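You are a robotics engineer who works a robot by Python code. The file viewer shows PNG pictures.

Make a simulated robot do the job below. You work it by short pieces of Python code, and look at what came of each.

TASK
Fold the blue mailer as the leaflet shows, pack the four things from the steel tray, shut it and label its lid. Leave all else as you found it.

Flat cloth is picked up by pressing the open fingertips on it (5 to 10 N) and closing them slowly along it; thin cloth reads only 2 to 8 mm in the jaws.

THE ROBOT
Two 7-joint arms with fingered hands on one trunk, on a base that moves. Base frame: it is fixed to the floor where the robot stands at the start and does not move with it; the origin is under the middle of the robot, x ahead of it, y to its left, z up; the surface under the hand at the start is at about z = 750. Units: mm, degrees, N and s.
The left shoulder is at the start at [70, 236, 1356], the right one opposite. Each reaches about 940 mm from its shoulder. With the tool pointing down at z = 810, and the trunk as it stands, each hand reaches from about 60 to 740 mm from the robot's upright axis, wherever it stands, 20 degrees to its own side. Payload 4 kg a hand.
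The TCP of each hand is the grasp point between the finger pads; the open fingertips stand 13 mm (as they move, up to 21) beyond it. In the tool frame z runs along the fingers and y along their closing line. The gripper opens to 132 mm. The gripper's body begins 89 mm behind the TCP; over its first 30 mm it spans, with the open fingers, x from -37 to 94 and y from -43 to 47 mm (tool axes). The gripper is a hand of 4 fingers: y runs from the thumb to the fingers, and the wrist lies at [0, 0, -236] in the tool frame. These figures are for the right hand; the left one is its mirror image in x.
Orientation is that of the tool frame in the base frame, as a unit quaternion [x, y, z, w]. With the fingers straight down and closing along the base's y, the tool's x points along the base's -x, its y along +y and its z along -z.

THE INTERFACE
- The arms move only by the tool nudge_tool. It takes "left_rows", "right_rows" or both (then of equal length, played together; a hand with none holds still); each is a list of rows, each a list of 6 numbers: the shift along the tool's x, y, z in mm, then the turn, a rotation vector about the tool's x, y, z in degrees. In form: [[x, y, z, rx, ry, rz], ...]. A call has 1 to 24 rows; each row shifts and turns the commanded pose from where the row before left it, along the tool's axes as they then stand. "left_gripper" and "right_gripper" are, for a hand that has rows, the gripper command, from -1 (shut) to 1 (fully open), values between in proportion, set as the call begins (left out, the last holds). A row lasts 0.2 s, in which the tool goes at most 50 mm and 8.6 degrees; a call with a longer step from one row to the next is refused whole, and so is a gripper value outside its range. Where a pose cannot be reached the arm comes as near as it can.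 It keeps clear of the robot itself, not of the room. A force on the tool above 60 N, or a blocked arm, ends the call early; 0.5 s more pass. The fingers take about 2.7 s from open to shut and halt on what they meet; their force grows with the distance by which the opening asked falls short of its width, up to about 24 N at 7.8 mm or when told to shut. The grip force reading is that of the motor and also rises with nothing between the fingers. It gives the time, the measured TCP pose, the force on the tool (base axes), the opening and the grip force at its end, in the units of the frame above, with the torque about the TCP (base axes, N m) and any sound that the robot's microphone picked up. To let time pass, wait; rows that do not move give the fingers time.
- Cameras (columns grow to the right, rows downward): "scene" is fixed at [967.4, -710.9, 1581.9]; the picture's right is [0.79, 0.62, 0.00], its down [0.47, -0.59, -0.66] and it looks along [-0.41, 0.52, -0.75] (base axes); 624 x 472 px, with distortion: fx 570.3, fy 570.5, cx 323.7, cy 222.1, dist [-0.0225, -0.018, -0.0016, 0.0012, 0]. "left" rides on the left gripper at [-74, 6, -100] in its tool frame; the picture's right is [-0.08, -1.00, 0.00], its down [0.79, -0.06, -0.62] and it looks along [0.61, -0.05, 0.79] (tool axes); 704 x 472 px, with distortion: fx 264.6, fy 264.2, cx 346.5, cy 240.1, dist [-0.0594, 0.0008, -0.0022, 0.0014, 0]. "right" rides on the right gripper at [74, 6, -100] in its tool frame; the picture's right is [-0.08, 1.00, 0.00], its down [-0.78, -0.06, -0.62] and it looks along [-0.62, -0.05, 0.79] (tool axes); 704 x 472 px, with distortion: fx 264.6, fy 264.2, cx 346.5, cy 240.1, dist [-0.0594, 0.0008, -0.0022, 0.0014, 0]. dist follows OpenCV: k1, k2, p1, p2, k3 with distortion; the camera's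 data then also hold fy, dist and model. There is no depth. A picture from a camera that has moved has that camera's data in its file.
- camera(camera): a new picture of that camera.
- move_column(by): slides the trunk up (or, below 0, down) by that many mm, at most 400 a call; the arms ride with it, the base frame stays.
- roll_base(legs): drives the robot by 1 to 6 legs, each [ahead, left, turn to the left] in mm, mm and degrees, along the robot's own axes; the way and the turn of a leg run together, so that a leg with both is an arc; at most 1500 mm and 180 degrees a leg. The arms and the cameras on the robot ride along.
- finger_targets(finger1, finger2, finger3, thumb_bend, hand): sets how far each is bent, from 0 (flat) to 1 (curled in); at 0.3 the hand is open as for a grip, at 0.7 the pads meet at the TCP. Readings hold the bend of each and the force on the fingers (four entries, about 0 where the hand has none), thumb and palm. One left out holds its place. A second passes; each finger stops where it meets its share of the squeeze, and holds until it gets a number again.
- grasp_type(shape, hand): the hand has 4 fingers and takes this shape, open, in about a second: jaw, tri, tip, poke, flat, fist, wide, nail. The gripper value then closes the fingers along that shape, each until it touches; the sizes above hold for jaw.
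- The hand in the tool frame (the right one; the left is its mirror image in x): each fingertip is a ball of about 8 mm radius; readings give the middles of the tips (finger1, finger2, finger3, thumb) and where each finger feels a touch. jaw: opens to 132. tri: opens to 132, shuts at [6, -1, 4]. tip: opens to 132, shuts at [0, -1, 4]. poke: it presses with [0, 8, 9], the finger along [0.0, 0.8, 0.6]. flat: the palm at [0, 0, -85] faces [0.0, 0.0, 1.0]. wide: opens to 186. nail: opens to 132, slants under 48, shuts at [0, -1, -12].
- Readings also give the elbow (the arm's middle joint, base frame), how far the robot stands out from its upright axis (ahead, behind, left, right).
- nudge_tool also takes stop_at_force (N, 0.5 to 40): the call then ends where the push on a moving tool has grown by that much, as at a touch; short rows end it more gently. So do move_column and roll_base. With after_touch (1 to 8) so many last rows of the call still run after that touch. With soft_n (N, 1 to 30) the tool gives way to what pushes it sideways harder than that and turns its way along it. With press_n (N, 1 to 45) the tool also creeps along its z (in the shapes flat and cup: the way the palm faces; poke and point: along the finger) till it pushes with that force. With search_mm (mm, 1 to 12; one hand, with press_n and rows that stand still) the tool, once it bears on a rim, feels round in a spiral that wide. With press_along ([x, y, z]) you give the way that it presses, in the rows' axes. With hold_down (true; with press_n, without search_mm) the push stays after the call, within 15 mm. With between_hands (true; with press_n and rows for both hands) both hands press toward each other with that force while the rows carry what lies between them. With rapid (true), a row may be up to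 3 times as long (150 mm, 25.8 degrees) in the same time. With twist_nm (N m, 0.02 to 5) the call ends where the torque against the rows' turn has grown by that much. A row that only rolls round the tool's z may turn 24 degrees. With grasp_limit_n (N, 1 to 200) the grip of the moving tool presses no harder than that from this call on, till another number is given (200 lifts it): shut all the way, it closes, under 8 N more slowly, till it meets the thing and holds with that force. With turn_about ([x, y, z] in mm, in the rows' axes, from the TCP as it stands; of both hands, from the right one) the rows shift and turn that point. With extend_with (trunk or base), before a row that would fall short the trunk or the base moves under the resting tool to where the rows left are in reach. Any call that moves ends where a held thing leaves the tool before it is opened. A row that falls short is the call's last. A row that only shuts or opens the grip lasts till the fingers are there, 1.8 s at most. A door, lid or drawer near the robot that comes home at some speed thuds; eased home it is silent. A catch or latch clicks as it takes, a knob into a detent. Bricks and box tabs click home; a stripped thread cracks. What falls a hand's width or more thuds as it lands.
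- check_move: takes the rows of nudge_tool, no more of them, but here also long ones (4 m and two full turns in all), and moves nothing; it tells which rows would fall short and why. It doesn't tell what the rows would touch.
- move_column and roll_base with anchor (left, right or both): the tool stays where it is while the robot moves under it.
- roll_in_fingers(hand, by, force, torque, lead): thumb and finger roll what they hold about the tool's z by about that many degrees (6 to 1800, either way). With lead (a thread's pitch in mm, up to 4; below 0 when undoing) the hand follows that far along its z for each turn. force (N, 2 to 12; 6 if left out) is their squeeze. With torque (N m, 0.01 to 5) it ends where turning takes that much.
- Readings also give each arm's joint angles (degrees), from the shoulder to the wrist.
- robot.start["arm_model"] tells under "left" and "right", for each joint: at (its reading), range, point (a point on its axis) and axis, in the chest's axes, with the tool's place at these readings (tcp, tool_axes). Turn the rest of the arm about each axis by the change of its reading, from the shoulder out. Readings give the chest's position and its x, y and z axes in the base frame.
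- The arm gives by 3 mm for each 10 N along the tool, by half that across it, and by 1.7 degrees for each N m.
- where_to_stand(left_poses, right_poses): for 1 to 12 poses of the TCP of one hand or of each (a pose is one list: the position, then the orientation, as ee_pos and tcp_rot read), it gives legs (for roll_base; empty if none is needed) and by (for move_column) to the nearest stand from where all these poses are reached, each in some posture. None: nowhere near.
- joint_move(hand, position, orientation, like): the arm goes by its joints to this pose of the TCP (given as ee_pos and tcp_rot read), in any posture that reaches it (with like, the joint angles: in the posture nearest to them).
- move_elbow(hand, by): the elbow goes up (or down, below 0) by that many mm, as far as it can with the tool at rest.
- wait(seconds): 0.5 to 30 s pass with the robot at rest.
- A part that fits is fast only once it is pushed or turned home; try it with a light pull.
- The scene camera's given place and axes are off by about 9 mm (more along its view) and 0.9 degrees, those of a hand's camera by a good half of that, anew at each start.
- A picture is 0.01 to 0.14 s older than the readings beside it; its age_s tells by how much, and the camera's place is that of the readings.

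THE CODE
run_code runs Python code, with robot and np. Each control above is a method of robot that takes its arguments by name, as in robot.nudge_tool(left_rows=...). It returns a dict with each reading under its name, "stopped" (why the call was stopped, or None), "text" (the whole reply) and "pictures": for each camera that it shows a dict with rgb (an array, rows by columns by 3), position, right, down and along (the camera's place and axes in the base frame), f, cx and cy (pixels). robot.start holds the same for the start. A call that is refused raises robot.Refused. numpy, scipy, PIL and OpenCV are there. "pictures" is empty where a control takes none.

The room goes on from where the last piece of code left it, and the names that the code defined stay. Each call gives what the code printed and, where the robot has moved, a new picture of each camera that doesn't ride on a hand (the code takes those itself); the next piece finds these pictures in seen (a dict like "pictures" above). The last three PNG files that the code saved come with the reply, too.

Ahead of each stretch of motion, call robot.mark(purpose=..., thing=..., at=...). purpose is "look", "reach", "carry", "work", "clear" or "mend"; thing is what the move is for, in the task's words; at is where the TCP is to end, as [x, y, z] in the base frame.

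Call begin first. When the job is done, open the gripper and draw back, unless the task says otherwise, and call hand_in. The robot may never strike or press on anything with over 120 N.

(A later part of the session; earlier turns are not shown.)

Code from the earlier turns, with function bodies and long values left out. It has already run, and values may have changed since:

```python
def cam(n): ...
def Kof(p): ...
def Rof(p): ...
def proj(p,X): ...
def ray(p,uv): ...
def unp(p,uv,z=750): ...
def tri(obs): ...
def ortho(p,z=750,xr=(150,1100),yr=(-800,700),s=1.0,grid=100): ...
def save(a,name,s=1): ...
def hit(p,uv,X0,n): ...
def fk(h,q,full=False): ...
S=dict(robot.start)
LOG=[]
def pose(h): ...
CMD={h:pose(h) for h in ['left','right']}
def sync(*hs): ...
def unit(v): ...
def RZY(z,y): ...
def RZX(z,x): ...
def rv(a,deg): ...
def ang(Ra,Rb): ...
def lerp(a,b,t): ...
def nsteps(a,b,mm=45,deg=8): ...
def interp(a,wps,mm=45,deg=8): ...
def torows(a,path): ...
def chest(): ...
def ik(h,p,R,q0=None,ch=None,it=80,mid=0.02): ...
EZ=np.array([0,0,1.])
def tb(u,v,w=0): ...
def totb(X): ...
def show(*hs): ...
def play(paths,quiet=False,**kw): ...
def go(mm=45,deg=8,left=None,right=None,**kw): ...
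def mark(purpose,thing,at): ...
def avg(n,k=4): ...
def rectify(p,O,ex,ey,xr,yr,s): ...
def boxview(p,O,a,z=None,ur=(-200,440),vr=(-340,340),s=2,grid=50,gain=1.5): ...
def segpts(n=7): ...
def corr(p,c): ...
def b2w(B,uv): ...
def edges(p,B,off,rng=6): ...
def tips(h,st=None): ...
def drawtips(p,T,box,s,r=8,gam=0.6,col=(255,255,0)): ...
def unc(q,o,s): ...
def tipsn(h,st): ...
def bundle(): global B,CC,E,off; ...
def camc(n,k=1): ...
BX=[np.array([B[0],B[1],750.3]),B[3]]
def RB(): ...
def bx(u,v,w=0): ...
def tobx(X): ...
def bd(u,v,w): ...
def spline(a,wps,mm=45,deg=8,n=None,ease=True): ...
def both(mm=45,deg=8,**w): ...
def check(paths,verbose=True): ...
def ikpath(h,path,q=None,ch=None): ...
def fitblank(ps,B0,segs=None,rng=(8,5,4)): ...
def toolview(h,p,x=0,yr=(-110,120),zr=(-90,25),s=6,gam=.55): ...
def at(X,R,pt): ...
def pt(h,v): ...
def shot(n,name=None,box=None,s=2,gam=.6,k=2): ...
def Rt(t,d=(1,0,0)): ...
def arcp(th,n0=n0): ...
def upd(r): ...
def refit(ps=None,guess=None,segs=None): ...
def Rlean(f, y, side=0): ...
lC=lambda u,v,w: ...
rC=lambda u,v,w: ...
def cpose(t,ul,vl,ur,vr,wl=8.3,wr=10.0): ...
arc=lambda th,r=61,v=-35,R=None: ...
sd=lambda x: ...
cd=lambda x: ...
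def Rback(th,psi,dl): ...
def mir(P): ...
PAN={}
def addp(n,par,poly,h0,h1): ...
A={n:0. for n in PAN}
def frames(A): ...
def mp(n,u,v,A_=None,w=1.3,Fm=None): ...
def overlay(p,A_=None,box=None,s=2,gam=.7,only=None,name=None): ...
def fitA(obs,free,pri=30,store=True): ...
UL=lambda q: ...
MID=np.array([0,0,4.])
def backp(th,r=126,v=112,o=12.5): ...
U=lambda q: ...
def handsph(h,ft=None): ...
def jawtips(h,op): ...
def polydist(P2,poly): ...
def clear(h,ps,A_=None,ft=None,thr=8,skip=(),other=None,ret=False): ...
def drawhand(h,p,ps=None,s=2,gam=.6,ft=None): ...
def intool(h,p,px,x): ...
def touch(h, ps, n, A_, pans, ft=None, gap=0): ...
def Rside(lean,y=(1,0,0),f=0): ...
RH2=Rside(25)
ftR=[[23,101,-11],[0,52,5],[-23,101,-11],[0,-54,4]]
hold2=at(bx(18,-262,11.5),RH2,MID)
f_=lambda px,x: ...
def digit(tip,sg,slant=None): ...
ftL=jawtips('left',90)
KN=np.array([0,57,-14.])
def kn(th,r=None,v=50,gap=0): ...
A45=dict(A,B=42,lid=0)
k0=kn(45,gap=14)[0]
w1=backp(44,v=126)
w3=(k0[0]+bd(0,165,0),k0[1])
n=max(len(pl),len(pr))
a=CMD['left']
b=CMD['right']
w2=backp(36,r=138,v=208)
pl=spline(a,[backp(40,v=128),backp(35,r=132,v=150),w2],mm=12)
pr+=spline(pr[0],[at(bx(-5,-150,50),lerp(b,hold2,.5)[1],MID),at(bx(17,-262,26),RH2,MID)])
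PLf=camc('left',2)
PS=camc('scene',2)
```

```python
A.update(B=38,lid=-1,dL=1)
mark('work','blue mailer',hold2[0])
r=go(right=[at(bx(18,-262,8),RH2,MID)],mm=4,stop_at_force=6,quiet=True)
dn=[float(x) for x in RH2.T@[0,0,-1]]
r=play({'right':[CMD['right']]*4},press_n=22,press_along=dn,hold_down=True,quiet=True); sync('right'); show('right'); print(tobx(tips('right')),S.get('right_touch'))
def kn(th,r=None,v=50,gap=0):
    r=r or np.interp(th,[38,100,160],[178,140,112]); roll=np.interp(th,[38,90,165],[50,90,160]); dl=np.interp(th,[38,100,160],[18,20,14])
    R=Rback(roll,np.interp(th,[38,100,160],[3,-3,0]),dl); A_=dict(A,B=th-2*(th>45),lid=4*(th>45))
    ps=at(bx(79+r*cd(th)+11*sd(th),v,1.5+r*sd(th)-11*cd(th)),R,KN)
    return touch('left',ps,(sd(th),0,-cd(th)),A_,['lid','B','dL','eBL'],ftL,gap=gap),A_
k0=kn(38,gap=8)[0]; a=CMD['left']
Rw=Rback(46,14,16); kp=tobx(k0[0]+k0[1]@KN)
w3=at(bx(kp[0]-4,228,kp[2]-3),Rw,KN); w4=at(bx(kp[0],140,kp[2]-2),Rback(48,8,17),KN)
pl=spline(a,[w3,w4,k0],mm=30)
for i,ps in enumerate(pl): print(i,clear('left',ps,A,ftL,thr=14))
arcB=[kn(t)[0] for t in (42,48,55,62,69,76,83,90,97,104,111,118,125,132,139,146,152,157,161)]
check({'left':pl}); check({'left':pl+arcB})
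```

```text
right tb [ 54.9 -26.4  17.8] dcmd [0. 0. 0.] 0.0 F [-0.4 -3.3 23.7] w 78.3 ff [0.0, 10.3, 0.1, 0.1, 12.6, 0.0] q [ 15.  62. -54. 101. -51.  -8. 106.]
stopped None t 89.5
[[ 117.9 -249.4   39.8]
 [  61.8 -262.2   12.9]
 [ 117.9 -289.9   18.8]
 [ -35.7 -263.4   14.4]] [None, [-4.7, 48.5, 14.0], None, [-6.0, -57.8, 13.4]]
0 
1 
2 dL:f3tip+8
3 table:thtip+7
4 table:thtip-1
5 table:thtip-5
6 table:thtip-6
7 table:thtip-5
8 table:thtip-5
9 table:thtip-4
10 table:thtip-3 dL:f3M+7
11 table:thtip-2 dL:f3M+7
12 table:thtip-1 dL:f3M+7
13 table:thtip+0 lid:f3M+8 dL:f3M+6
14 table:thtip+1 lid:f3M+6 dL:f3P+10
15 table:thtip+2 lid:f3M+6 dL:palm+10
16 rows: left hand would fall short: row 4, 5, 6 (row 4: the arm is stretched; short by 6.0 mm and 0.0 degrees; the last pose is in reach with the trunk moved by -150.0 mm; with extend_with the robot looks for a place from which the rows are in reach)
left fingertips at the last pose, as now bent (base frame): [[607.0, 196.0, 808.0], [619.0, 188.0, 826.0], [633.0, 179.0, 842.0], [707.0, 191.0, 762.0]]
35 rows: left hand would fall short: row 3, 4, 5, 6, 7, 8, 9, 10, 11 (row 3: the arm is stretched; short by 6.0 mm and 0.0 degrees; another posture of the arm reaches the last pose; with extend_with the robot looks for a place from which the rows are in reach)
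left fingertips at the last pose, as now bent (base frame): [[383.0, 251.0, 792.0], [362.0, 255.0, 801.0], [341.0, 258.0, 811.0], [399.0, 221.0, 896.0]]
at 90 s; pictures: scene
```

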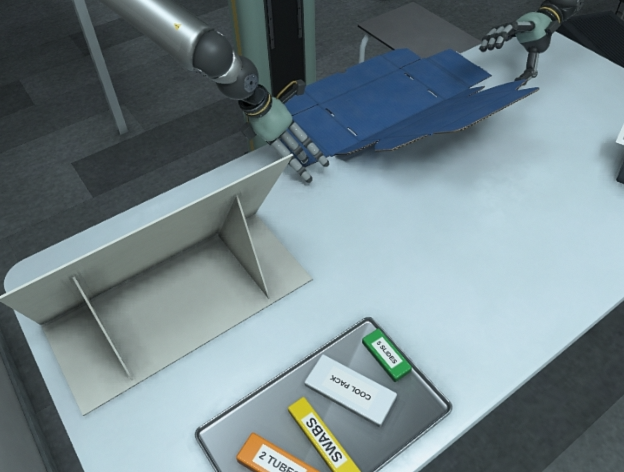

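```python
ftL=[[-23,53,5],[0,53,5],[23,53,5],[0,-10,4]]
def kn(th,r=None,v=50,gap=0):
    r=r or np.interp(th,[38,100,160],[156,136,112]); roll=np.interp(th,[38,90,165],[47,90,160]); dl=np.interp(th,[38,100,160],[17,20,14])
    R=Rback(roll,np.interp(th,[38,100,160],[3,-3,0]),dl); A_=dict(A,B=th-2*(th>45),lid=4*(th>45))
    ps=at(bx(79+r*cd(th)+11*sd(th),v,1.5+r*sd(th)-11*cd(th)),R,KN)
    return touch('left',ps,(sd(th),0,-cd(th)),A_,['lid','B','dL','eBL'],ftL,gap=gap),A_
k0=kn(38,gap=8)[0]; a=CMD['left']
Rw=Rback(42,15,17); kp=tobx(k0[0]+k0[1]@KN)
w3=at(bx(kp[0]-4,228,kp[2]-3),Rw,KN); w4=at(bx(kp[0],140,kp[2]-2),Rback(45,9,17),KN)
pl=spline(a,[w3,w4,k0],mm=30)
for i,ps in enumerate(pl): print(i,clear('left',ps,A,ftL,thr=14))
ths=(42,48,55,62,69,76,83,90,97,104,111,118,125,132,139,146,152,157,161)
arcB=[kn(t)[0] for t in ths]
for t in ths[::2]: ps,A_=kn(t); print(t,clear('left',ps,A_,ftL,thr=14),'|',clear('right',pose('right'),A_,thr=10))
check({'left':pl}); check({'left':pl+arcB})
```

```text
0 dL:thtip+13
1 
2 dL:f3tip+10
3 table:cam+6
4 table:cam-5
5 table:cam-12
6 table:cam-14
7 table:cam-14
8 table:cam-14
9 table:cam-14 dL:f3M+13
10 table:cam-13 dL:f3M+7
11 table:cam-13 dL:f3M+7
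12 table:cam-12 dL:f3M+7
13 table:cam-12 lid:f3M+8 dL:f3M+6
14 table:cam-12 lid:f3M+6 dL:f3P+10
15 table:cam-11 lid:f3M+6 dL:palm+12
42 table:cam+4 lid:f3M+0 dL:palm+6 | table:thtip+5 iR:thtip+2
55 lid:f3M+0 dL:palm+10 | table:thtip+5 iR:thtip+2
69 lid:f3M+0 dL:f1P+11 | table:thtip+5 iR:thtip+2
83 lid:f1M+0 dL:f1P+11 | table:thtip+5 iR:thtip+2
97 lid:f1D+0 dL:f1P+14 | table:thtip+5 iR:thtip+2
111 lid:f1D+0 | table:thtip+5 iR:thtip+2
125 B:f1tip+13 lid:f1D+0 | table:thtip+5 iR:thtip+2
139 B:f1tip+9 lid:f1D+0 | table:thtip+5 iR:thtip+2
152 B:f1tip+5 lid:f1D+0 | table:thtip+5 iR:thtip+2
161 B:f1tip+3 lid:f1D+0 | table:thtip+5 iR:thtip+2
16 rows: left hand would fall short: row 5, 6 (row 5: the arm is stretched; short by 16.0 mm and 1.0 degrees; the last pose is in reach with the trunk moved by -150.0 mm; with extend_with the robot looks for a place from which the rows are in reach)
left fingertips at the last pose, as now bent (base frame): [[589.0, 201.0, 797.0], [602.0, 193.0, 814.0], [616.0, 184.0, 829.0], [685.0, 197.0, 746.0]]
35 rows: left hand would fall short: row 4, 5, 6, 7, 8, 9, 10, 11 (row 4: the arm is stretched; short by 14.0 mm and 1.0 degrees; another posture of the arm reaches the last pose; with extend_with the robot looks for a place from which the rows are in reach)
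left fingertips at the last pose, as now bent (base frame): [[383.0, 251.0, 792.0], [362.0, 255.0, 801.0], [342.0, 258.0, 811.0], [399.0, 221.0, 896.0]]
at 90 s; pictures: scene
```

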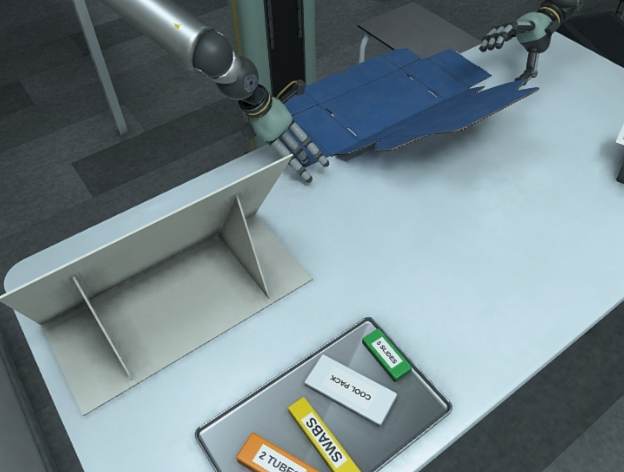

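```python
shL=chest()[0]+chest()[1]@np.array([66.2,234.9,0])
def mk(th,r,roll,psi,dl,v,gap,ft,A_):
    ps=at(bx(79+r*cd(th)+11*sd(th),v,1.5+r*sd(th)-11*cd(th)),Rback(roll,psi,dl),KN)
    return touch('left',ps,(sd(th),0,-cd(th)),A_,['lid','B','dL','eBL','tuck'],ft,gap=gap)
out=[]
for op in (60,90):
  ft=[[-23,op/2+8,5],[0,op/2+8,5],[23,op/2+8,5],[0,-10,4]]
  for r_ in (160,180,200):
    for roll in (10,25,40):
      for psi in (5,15,25):
        for dl in (15,25,32):
            ps=mk(38,r_,roll,psi,dl,110,7,ft,A); res,nm=clear('left',ps,A,ft,ret=True)
            tipv=tobx(ps[0]+ps[1]@np.array(ft[2]))[1]
            wr=ps[0]-236*ps[1][:,2]+bd(0,205-tipv,0)
            out.append((round(res['table'].min()),round(np.linalg.norm(wr-shL)),op,r_,roll,psi,dl,nm[res['table'].argmin()],clear('left',ps,A,ft,thr=8)))
for o in sorted([o for o in out if o[1]<700],reverse=True)[:14]: print(o)
print(np.linalg.norm(w3[0]-236*w3[1][:,2]-shL))
```

```text
(22, 693, 90, 200, 40, 25, 32, 'thD', 'dL:palm+7')
(22, 690, 60, 200, 40, 25, 32, 'thD', 'dL:palm+7')
(21, 699, 90, 200, 40, 25, 25, 'cam', 'dL:palm+7')
(21, 697, 60, 200, 40, 25, 25, 'cam', 'dL:palm+7')
(9, 697, 90, 180, 40, 25, 25, 'cam', 'dL:palm+7')
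(9, 694, 60, 180, 40, 25, 25, 'cam', 'dL:palm+7')
(8, 692, 90, 180, 40, 25, 32, 'thD', 'table:thD+8 dL:palm+7')
(8, 689, 60, 180, 40, 25, 32, 'thD', 'table:thD+8 dL:palm+7')
(0, 694, 90, 200, 25, 25, 32, 'thM', 'table:thM-0 dL:palm+7')
(0, 692, 60, 200, 25, 25, 32, 'thM', 'table:thM-0 dL:palm+7')
(-3, 694, 90, 160, 40, 25, 25, 'cam', 'table:cam-3 dL:palm+7')
(-3, 691, 60, 160, 40, 25, 25, 'cam', 'table:cam-3 dL:palm+7')
(-4, 689, 90, 160, 40, 25, 32, 'thD', 'table:thD-4 dL:palm+7')
(-4, 687, 60, 160, 40, 25, 32, 'thD', 'table:thD-4 dL:palm+7')
732.3479687082045
at 90 s; pictures: none, as the robot has not moved
```

```python
def kn(th,gap=0):
    X=[38,60,100,160]; g=lambda Y: float(np.interp(th,X,Y)); A_=dict(A,B=th-2*(th>45),lid=4*(th>45))
    return mk(th,g([198,172,136,112]),g([40,62,100,158]),g([20,8,-3,0]),g([27,22,20,14]),g([110,80,50,50]),gap,ftL,A_),A_
k0=kn(38,gap=7)[0]; a=CMD['left']
kp=tobx(k0[0]+k0[1]@KN); print(kp)
w3=at(bx(kp[0]-6,222,kp[2]),Rback(40,24,27),KN)
pl=spline(a,[w3,k0],mm=28)
for i,ps in enumerate(pl): print(i,clear('left',ps,A,ftL,thr=16))
ths=(41,45,50,55,61,68,75,82,89,96,103,110,117,124,131,138,144,150,155,159)
arcB=[kn(t)[0] for t in ths]
for t in ths[::2]: ps,A_=kn(t); print(t,clear('left',ps,A_,ftL,thr=14))
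check({'left':pl}); check({'left':pl+arcB})
```

```text
[259.5 110.   92.1]
0 dL:thtip+11
1 
2 dL:f1tip+10
3 dL:f3tip+12
4 
5 
6 
7 
8 
9 
10 
11 dL:f2M+11
12 dL:f2M+7
13 dL:f3M+5
41 lid:f3M+10 dL:f3M+0
50 lid:f3M+4 dL:palm+0
61 lid:f2M+0 dL:f2M+0
75 lid:f1M+0 dL:f1M+0
89 lid:f1M+0 dL:f1M+6
103 lid:f1D+0
117 lid:f1D+0
131 B:f1tip+11 lid:f1D+0
144 B:f1tip+7 lid:f1D+0
155 B:f1tip+4 lid:f1D+0
14 rows: every row is in reach
left fingertips at the last pose, as now bent (base frame): [[642.0, 249.0, 817.0], [658.0, 243.0, 832.0], [675.0, 238.0, 846.0], [731.0, 284.0, 764.0]]
34 rows: every row is in reach
left fingertips at the last pose, as now bent (base frame): [[384.0, 251.0, 795.0], [363.0, 254.0, 804.0], [343.0, 257.0, 813.0], [399.0, 221.0, 900.0]]
at 90 s; pictures: scene
```

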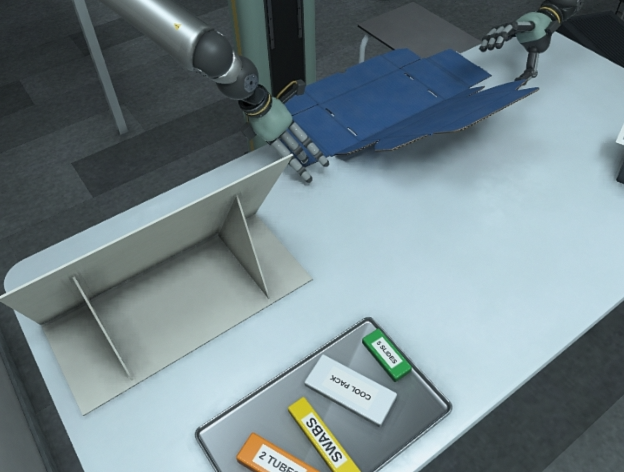

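```python
mark('reach','back wall of the mailer',k0[0])
r=upd(robot.finger_targets(thumb_bend=0.7,hand='left')); print(S['left_fingertips'],S['left_bend'])
r=play({'left':pl},quiet=True); show(); print(clear('left',pose('left'),thr=20))
if not r['stopped'] and np.linalg.norm(pose('left')[0]-CMD['left'][0])<8:
    mark('work','back wall of the mailer',arcB[-3][0])
    r=play({'left':interp(CMD['left'],arcB[:12],deg=8.4)},quiet=True); show(); print(S.get('left_touch'))
PR=camc('right',2); PS=camc('scene',2)
A.update(B=108,lid=4,dL=3)
overlay(PS,box=(250,0,580,240),s=4,name='s.png'); overlay(PR,s=1.5,name='r.png');
```

```text
[[-23.3, 51.9, 5.8], [0.5, 53.1, 4.3], [23.7, 52.0, 5.5], [-0.3, -11.9, 4.4]] [0.43, 0.43, 0.43, 0.69]
left tb [335.9 363.7  51.2] dcmd [-3.3  0.3  1.1] 0.1 F [0.1 1.3 0.5] w 51.8 ff [0.1, 0.0, 0.0, 0.0, 0.0, 0.0] q [ 43.  27. -64.  37. -41.  39. -30.]
right tb [ 54.8 -26.3  17.7] dcmd [-0.1  0.2 -0.1] 0.4 F [-3.1 -2.9 23.9] w 81.2 ff [0.1, 14.9, 0.1, 0.1, 8.8, 0.1] q [ 15.  63. -54. 102. -50.  -9. 106.]
stopped None t 94.2
lid:f3M+15 dL:f2M+1
left tb [137.8 266.6 141.5] dcmd [-2.6  0.9 -0.3] 0.3 F [1.6 0.  0.7] w 50.6 ff [1.4, 0.0, 0.0, 0.1, 0.0, 0.0] q [ 37.  46. -73.  89. -34.  32. -82.]
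right tb [ 54.6 -26.   17.3] dcmd [-0.3  0.4 -0.5] 0.3 F [-3.6 -1.  22.9] w 79.2 ff [0.1, 13.7, 0.0, 0.0, 8.8, 0.0] q [ 15.  62. -54. 101. -51.  -9. 106.]
stopped None t 97.1
[[-23.9, 69.7, -12.7], None, None, None]
at 97 s; pictures: scene, s.png, r.png
```

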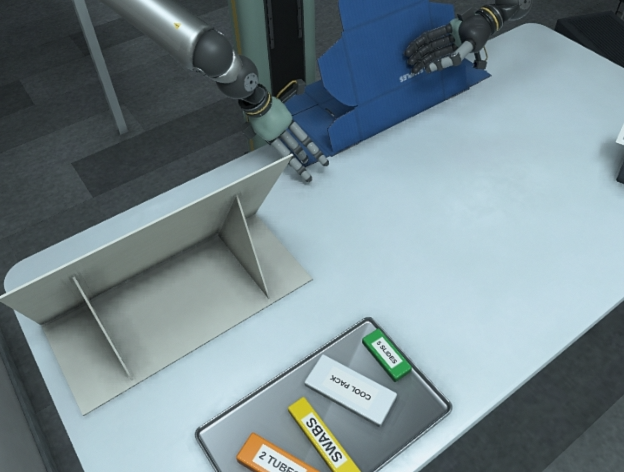

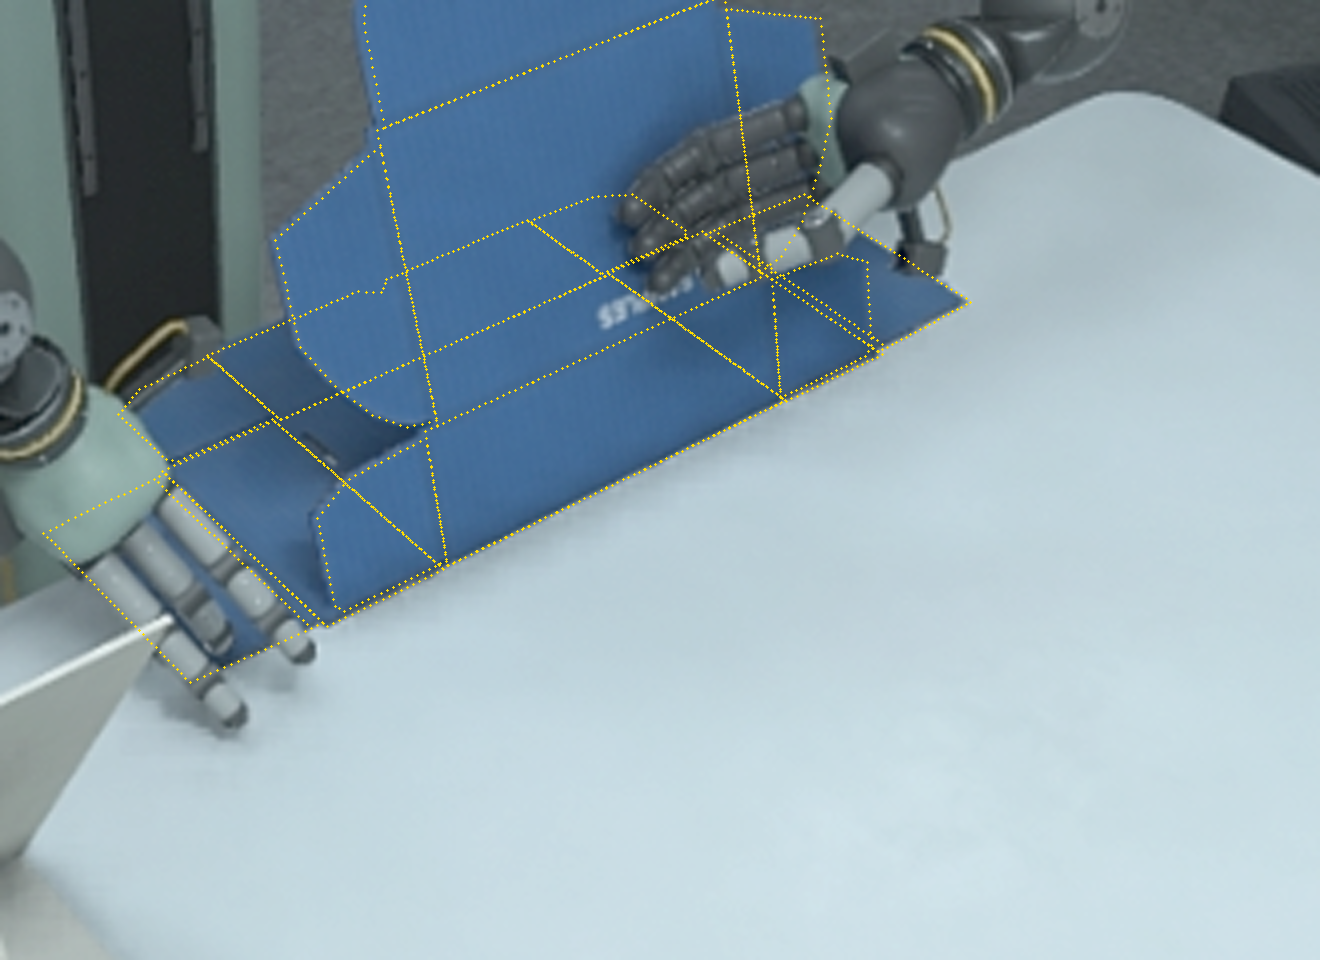

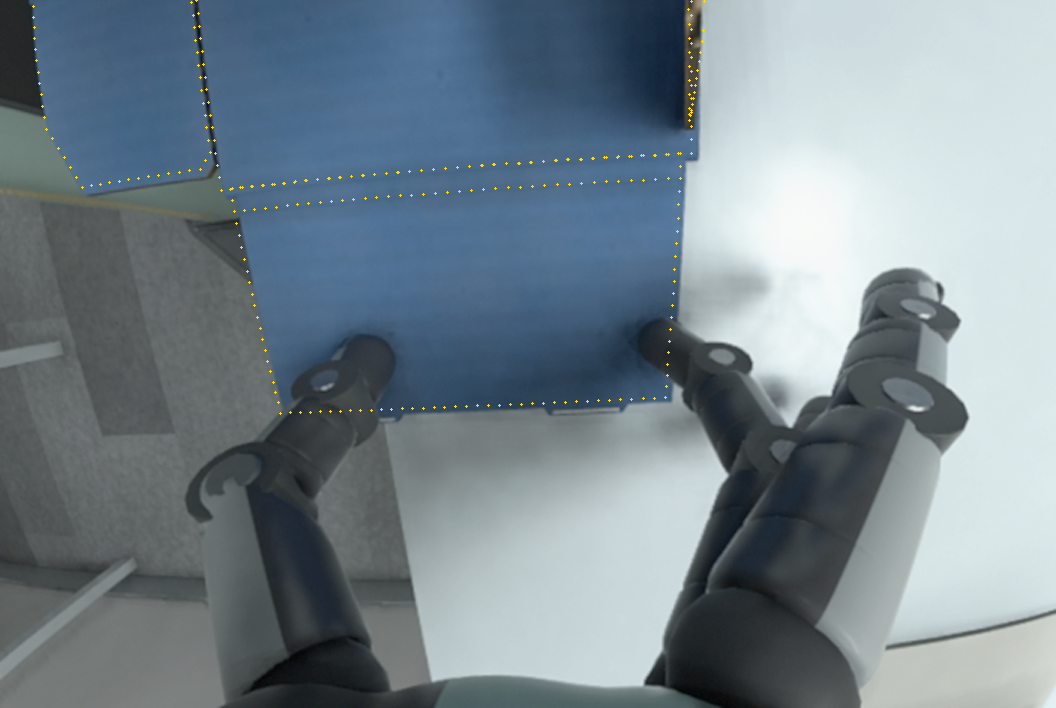

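```python
fw=[kn(t)[0] for t in (117,124,131,138,144,150,155,158)]
r=play({'left':fw+[fw[-1]]*3},quiet=True); show('left'); print(S.get('left_touch'))
PSa=camc('scene',1); A.update(B=155,lid=4); overlay(PSa,box=(250,0,580,240),s=3,name='sa.png')
r=upd(robot.wait(seconds=1.5)); show('left')
bk=[kn(t)[0] for t in (152,145,138,131,124,117,110,103,96,90,86,86,86)]
r=play({'left':bk},quiet=True); show('left'); print(S.get('left_touch'))
PR=camc('right',2); PS=camc('scene',2)
A.update(B=86,lid=0,dL=3)
overlay(PS,box=(250,0,580,240),s=4,name='s.png');
```

```text
left tb [ 42.2 263.  108.9] dcmd [-2.8  1.5  6.7] 1.0 F [-1.1  4.4 14.5] w 39.7 ff [13.6, 0.1, 0.1, 0.0, 0.0, 0.0] q [  29.   52.  -83.   97.  -16.   31. -132.]
stopped None t 99.6
[[-27.6, 59.0, -11.2], None, None, None]
left tb [ 41.1 262.4 107.6] dcmd [-3.9  0.9  5.4] 0.8 F [-2.   3.5 10.1] w 43.3 ff [10.6, 0.0, 0.0, 0.0, 0.1, 0.1] q [  29.   52.  -83.   97.  -16.   32. -132.]
stopped None t 101.8
left tb [201.4 285.4 140.5] dcmd [-1.6 -0.3 -0.9] 0.4 F [-0.6 -0.1  0.4] w 51.6 ff [0.1, 0.0, 0.0, 0.0, 0.0, 0.0] q [ 39.  42. -68.  80. -40.  33. -63.]
stopped None t 105.2
None
at 105 s; pictures: scene, sa.png, s.png
```

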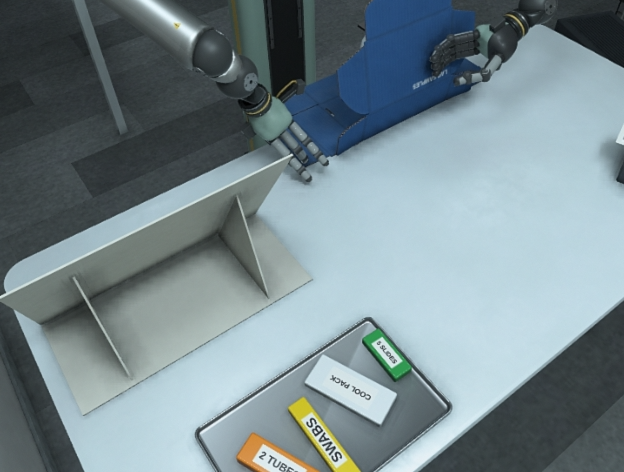

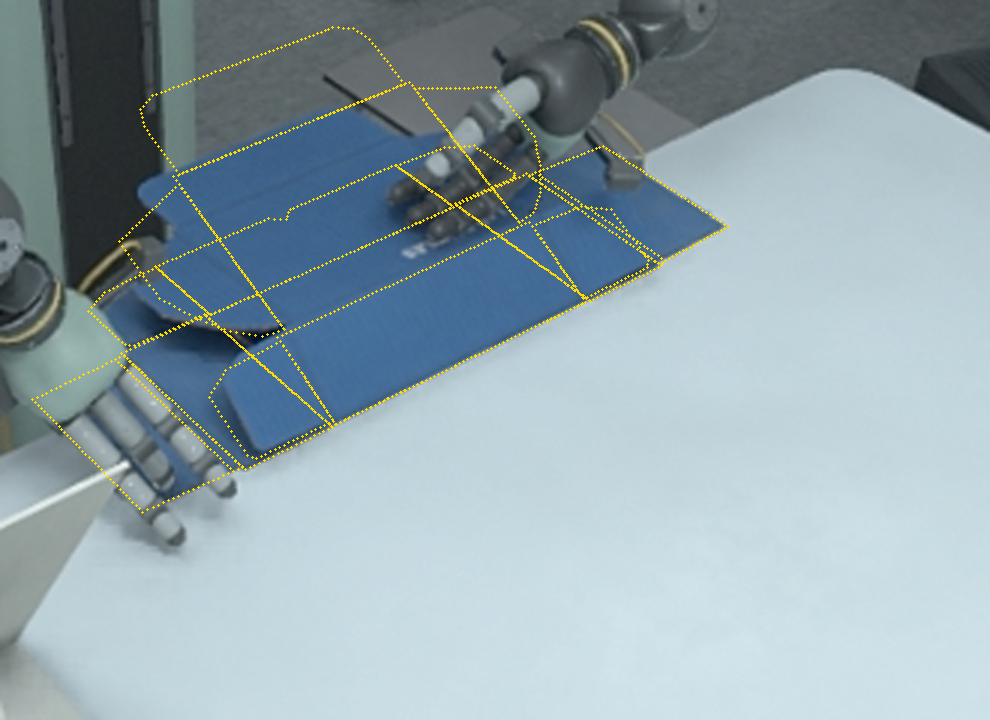

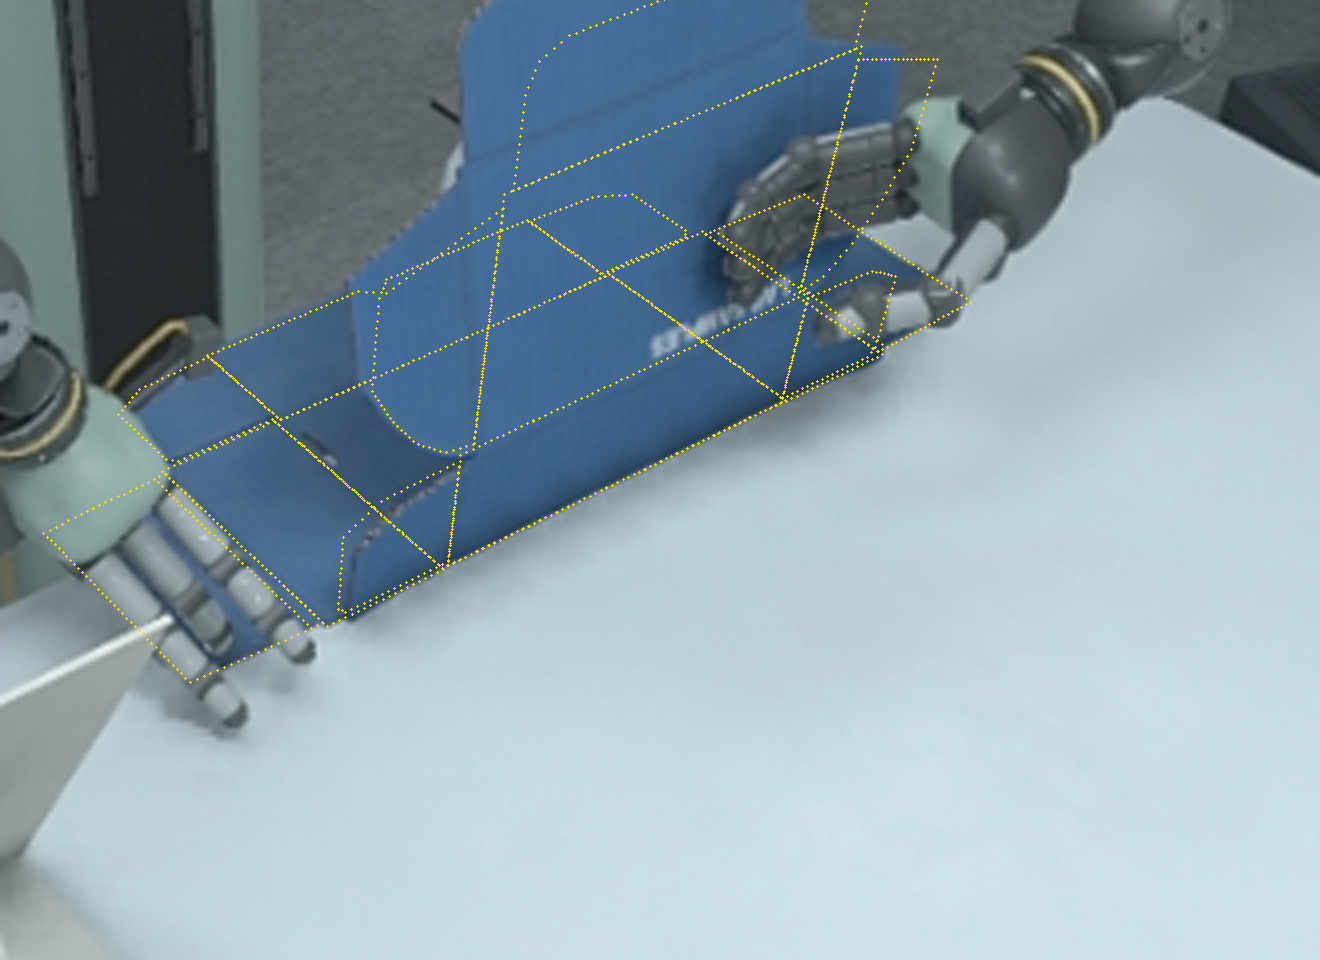

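```python
print([ (l['clock'],[x for x in l['text'].split('\n') if 'sound' in x or 'heard' in x]) for l in LOG[-4:]])
PS=camc('scene',4); PLf=camc('left',2)
save(((PS['rgb'][0:200,290:540]/255.)**.7*255).astype(np.uint8),'s.png',5); save(((PSa['rgb'][0:200,270:520]/255.)**.7*255).astype(np.uint8),'sa.png',5)
save(((PR['rgb']/255.)**.7*255).astype(np.uint8),'r.png',2)
```

```text
[(97.1, []), (99.6, []), (101.8, []), (105.2, [])]
at 105 s; pictures: s.png, sa.png, r.png
```

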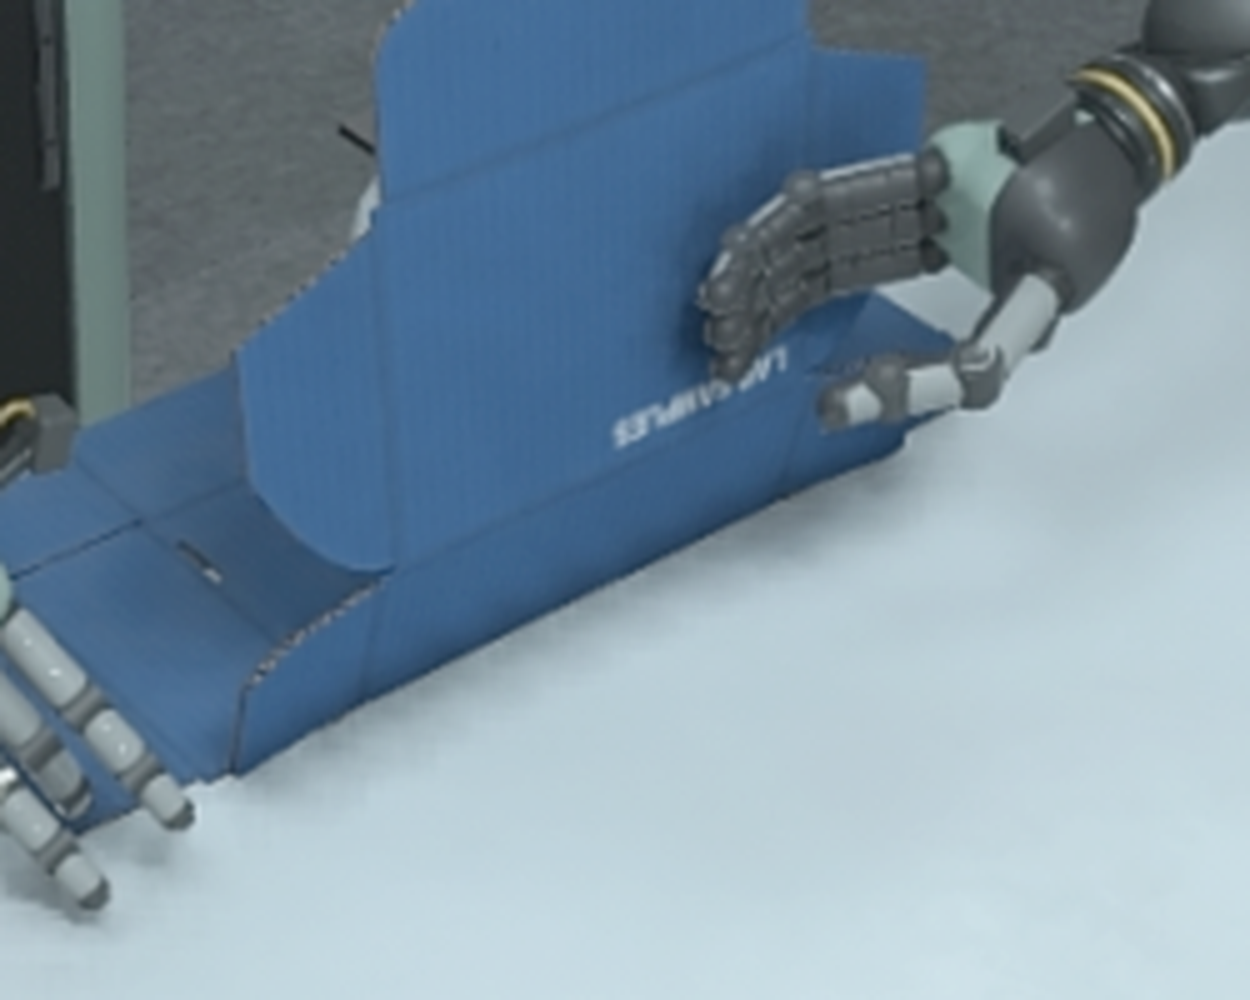

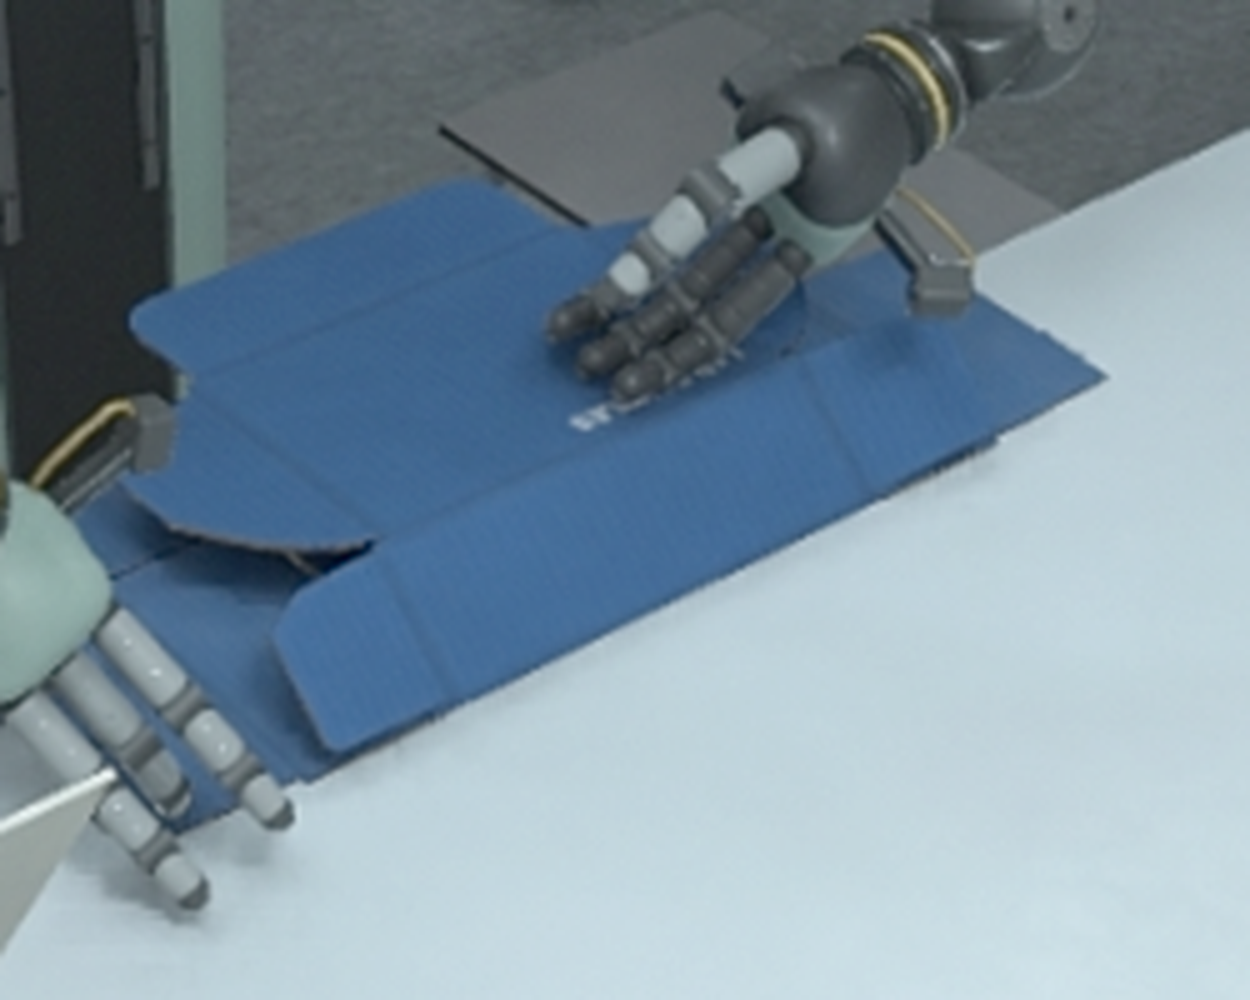

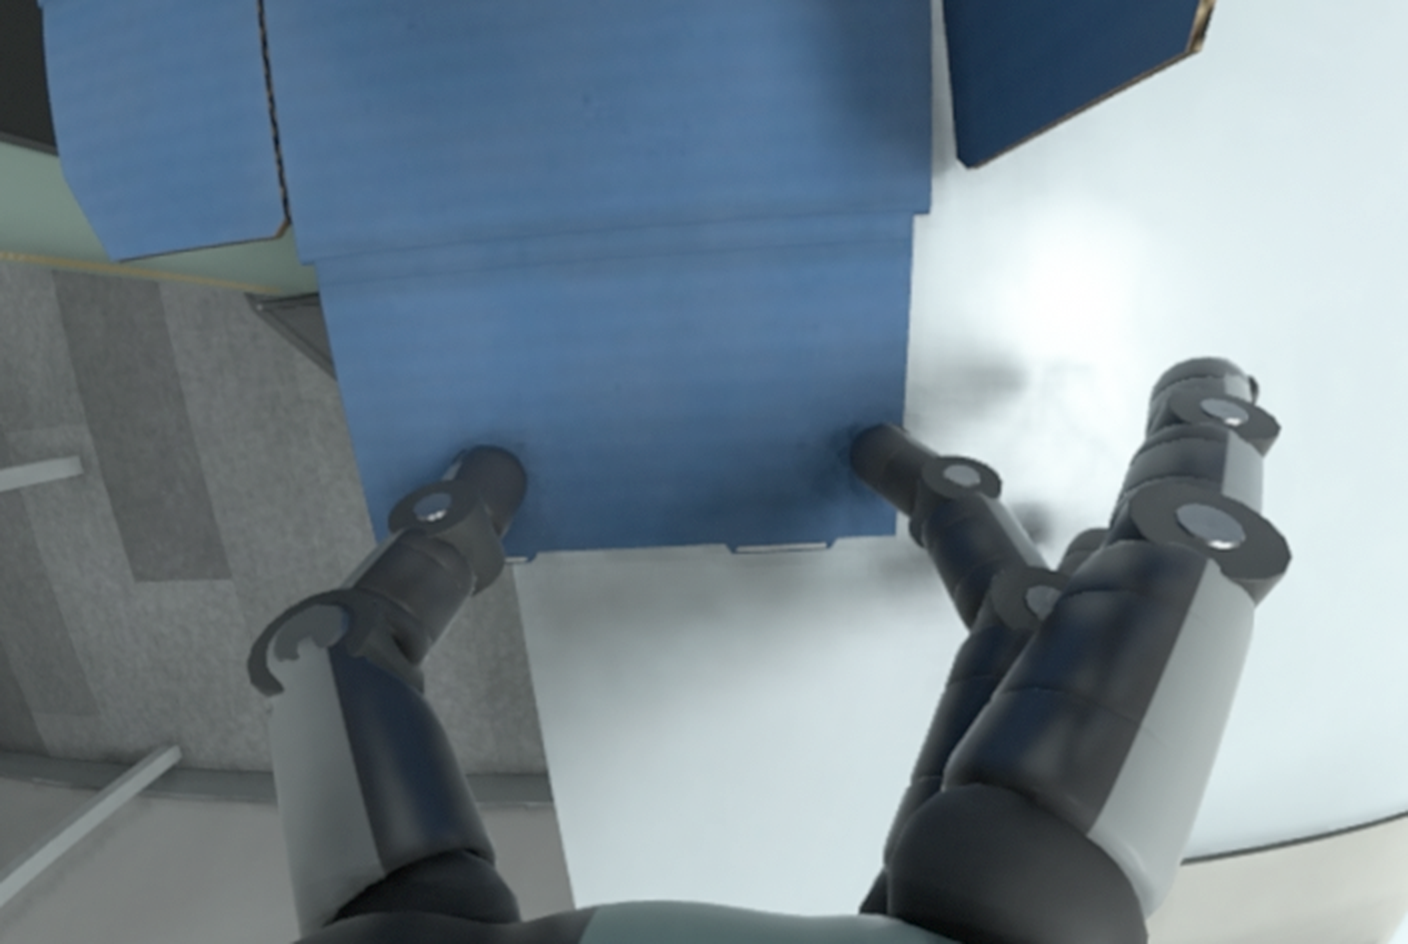

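```python
Ua=lambda q:unc(q,(270,0),5); Ub=lambda q:unc(q,(290,0),5); U2=lambda q:unc(q,(0,0),2)
A.update(B=135,lid=50,dL=0,dR=0)
fitA([(PSa,'B',158,-123.2,Ua((385,558))),(PSa,'B',158,123.2,Ua((803,357))),(PSa,'lid',313,-115,Ua((183,378))),(PSa,'eBR',138.5,-197,Ua((274,635))),(PSa,'eBR',87,-197,Ua((330,750))),(PSa,'iL',73.2,287.2,Ua((1108,377)))],['B','lid','eBR'],store=False)
A.update(B=80,lid=15)
fitA([(PS,'B',158,-123.2,Ub((385,580))),(PS,'lid',313,-115,Ub((373,212))),(PS,'lid',313,110,Ub((808,33))),(PS,'dL',281,183.7,Ub((925,59))),(PS,'dR',281,-183.7,Ub((236,352))),(PS,'eBR',138.5,-197,Ub((246,688))),(PS,'eBR',87,-197,Ub((235,772))),(PS,'eBL',87,197,Ub((903,442))),(PR,'eBR',138.5,-197,U2((1197,50))),(PR,'eBR',87,-197,U2((975,165)))],['B','lid','eBR','eBL','dL','dR'])
overlay(PS,box=(290,0,540,200),s=5,name='s.png'); overlay(PLf,s=1.5,name='l.png');
```

```text
{'B': 143.1, 'lid': 38.4, 'eBR': -12.4} res [-2.1 -2.5 -1.  -0.9  1.3 -0.1 -0.3  0.4 -0.1 -0.9  1.   0. ]
{'B': 78.3, 'lid': 24.3, 'eBR': -6.7, 'eBL': -4.1, 'dL': 3.5, 'dR': 0.7} res [ 1.2  0.9 -0.   0.2 -0.3  0.9 -0.   0.2 -0.1  0.3  1.4  1.9  0.4  0.8 -0.2  0.1  1.1 -5.7 -2.4 -3.6]
at 105 s; pictures: s.png, l.png
```

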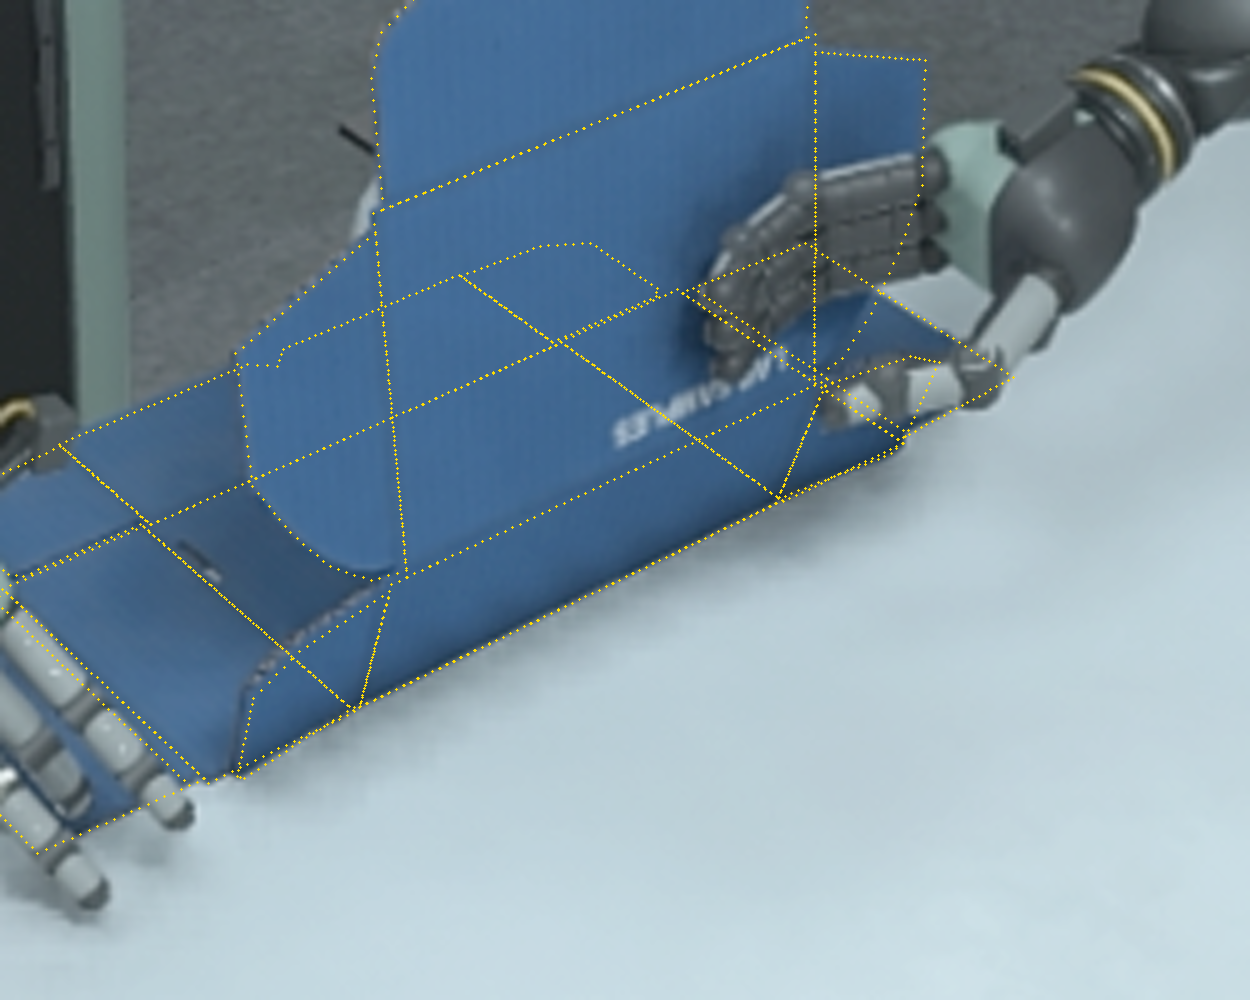

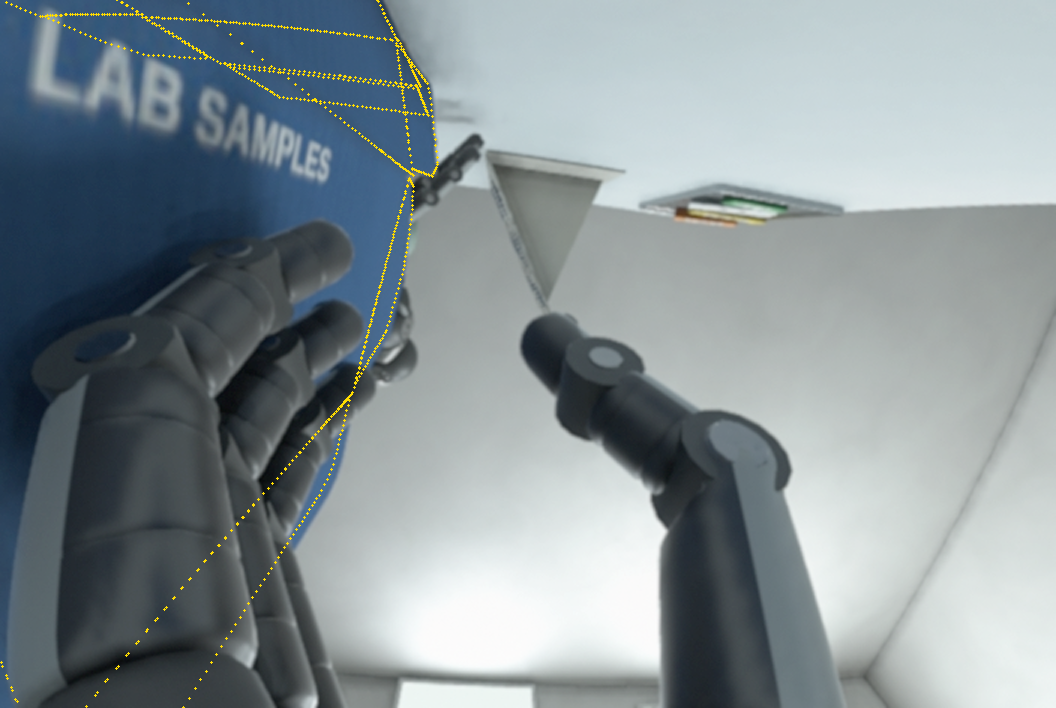

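```python
def frames(A):
    Fm={}
    for n,(par,poly,h0,ax) in PAN.items():
        if par is None:
            Rp=rv([0,-1,0],A['pitch']); c=np.array([A['pu'],0,0]); Ry=rv(EZ,A['dyaw'])@rv([1,0,0],A['roll'])
            Fm[n]=(Ry@Rp,Ry@(c-Rp@c)+[A['du'],A['dv'],A['dw']])
        else:
            Rp,tp=Fm[par]; Rl=rv([*ax,0],A[n]); c=np.array([*h0,2.7]); Fm[n]=(Rp@Rl,Rp@(c-Rl@c)+tp)
    return Fm
fitA([(PS,'B',158,-123.2,Ub((385,580))),(PS,'lid',313,-115,Ub((373,212))),(PS,'lid',313,110,Ub((808,33))),(PS,'dL',281,183.7,Ub((925,59))),(PS,'dR',281,-183.7,Ub((236,352))),(PS,'eBR',138.5,-197,Ub((246,688))),(PS,'eBR',87,-197,Ub((235,772))),(PS,'eBL',87,197,Ub((903,442))),(PR,'eBR',138.5,-197,U2((1197,50))),(PR,'eBR',87,-197,U2((975,165))),(PR,'iR',73.2,-287.2,U2((895,535))),(PR,'oR',80,-204.7,U2((930,212))),(PR,'oR',-80,-204.7,U2((302,264))),(PSa,'iL',73.2,287.2,Ua((1108,377)))],['B','lid','eBR','eBL','dL','dR','du','dv','dyaw'])
def absorb():
    BX[0]=bx(A['du'],A['dv'],0); BX[1]+=A['dyaw']; A.update(du=0.,dv=0.,dyaw=0.); print('box',totb(BX[0]),BX[1])
absorb()
ftL=jawtips('left',90); TL=np.array([0,-55,4.])
def twist(B,lam,rho,back=12,v=108,ul=174):
    A_=dict(A,B=B,lid=lam); X=mp('lid',ul,v,A_,w=1.3-back)
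    return at(X,Rback(B+lam-90+rho,4,10),TL),A_
for rho in (18,22,26,30,34,45):
    ps,A_=twist(84,10,rho); print(rho,clear('left',ps,A_,ftL,thr=14))
    res,nm=clear('left',ps,A_,ftL,ret=True); m=np.minimum(res['lid'],res['dL']); f=np.array([n[0]=='f' for n in nm]); t=np.array([n[:2]=='th' for n in nm]); print('   fingers',nm[np.where(f,m,99).argmin()],m[f].min().round(1),'thumb',nm[np.where(t,m,99).argmin()],m[t].min().round(1))
```

```text
{'B': 81.2, 'lid': 19.9, 'eBR': -4.3, 'eBL': -4.1, 'dL': 2.9, 'dR': -0.0, 'du': 0.9, 'dv': -0.3, 'dyaw': -0.5} res [ 0.1  0.3  0.1 -0.1 -0.1  0.2  0.2 -0.6 -0.   0.1 -0.3  0.7 -0.6  0.5 -0.3  0.3  0.3 -1.5 -0.3  0.5 -0.2  0.9 -0.6  0.9  0.9 -0.   0.4  0.4]
box [ 42.9 237.6   0.2] -15.415944788213165
18 B:thD+9 lid:f3D-9 tuck:f3M+13 eBL:thD+12 dL:f3P-12
   fingers f3P -11.9 thumb thP -1.2
22 B:thD+9 lid:f3tip-2 eBL:thD+13 dL:f3P-13
   fingers f3P -12.9 thumb thP -1.5
26 B:thtip+9 lid:thD+1 eBL:thD+13 dL:f3P-7
   fingers f3P -7.0 thumb thP -1.6
30 B:thtip+9 lid:thtip+1 eBL:thD+13 dL:thP-2
   fingers f3P -1.5 thumb thP -1.6
34 B:thtip+9 lid:thtip+1 eBL:thD+13 dL:thP-1
   fingers f3P 3.1 thumb thP -1.4
45 B:thtip+9 lid:thtip+1 eBL:thD+13 dL:thP-1
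   fingers f3P 16.9 thumb thP -1.3
at 105 s; pictures: none, as the robot has not moved
```

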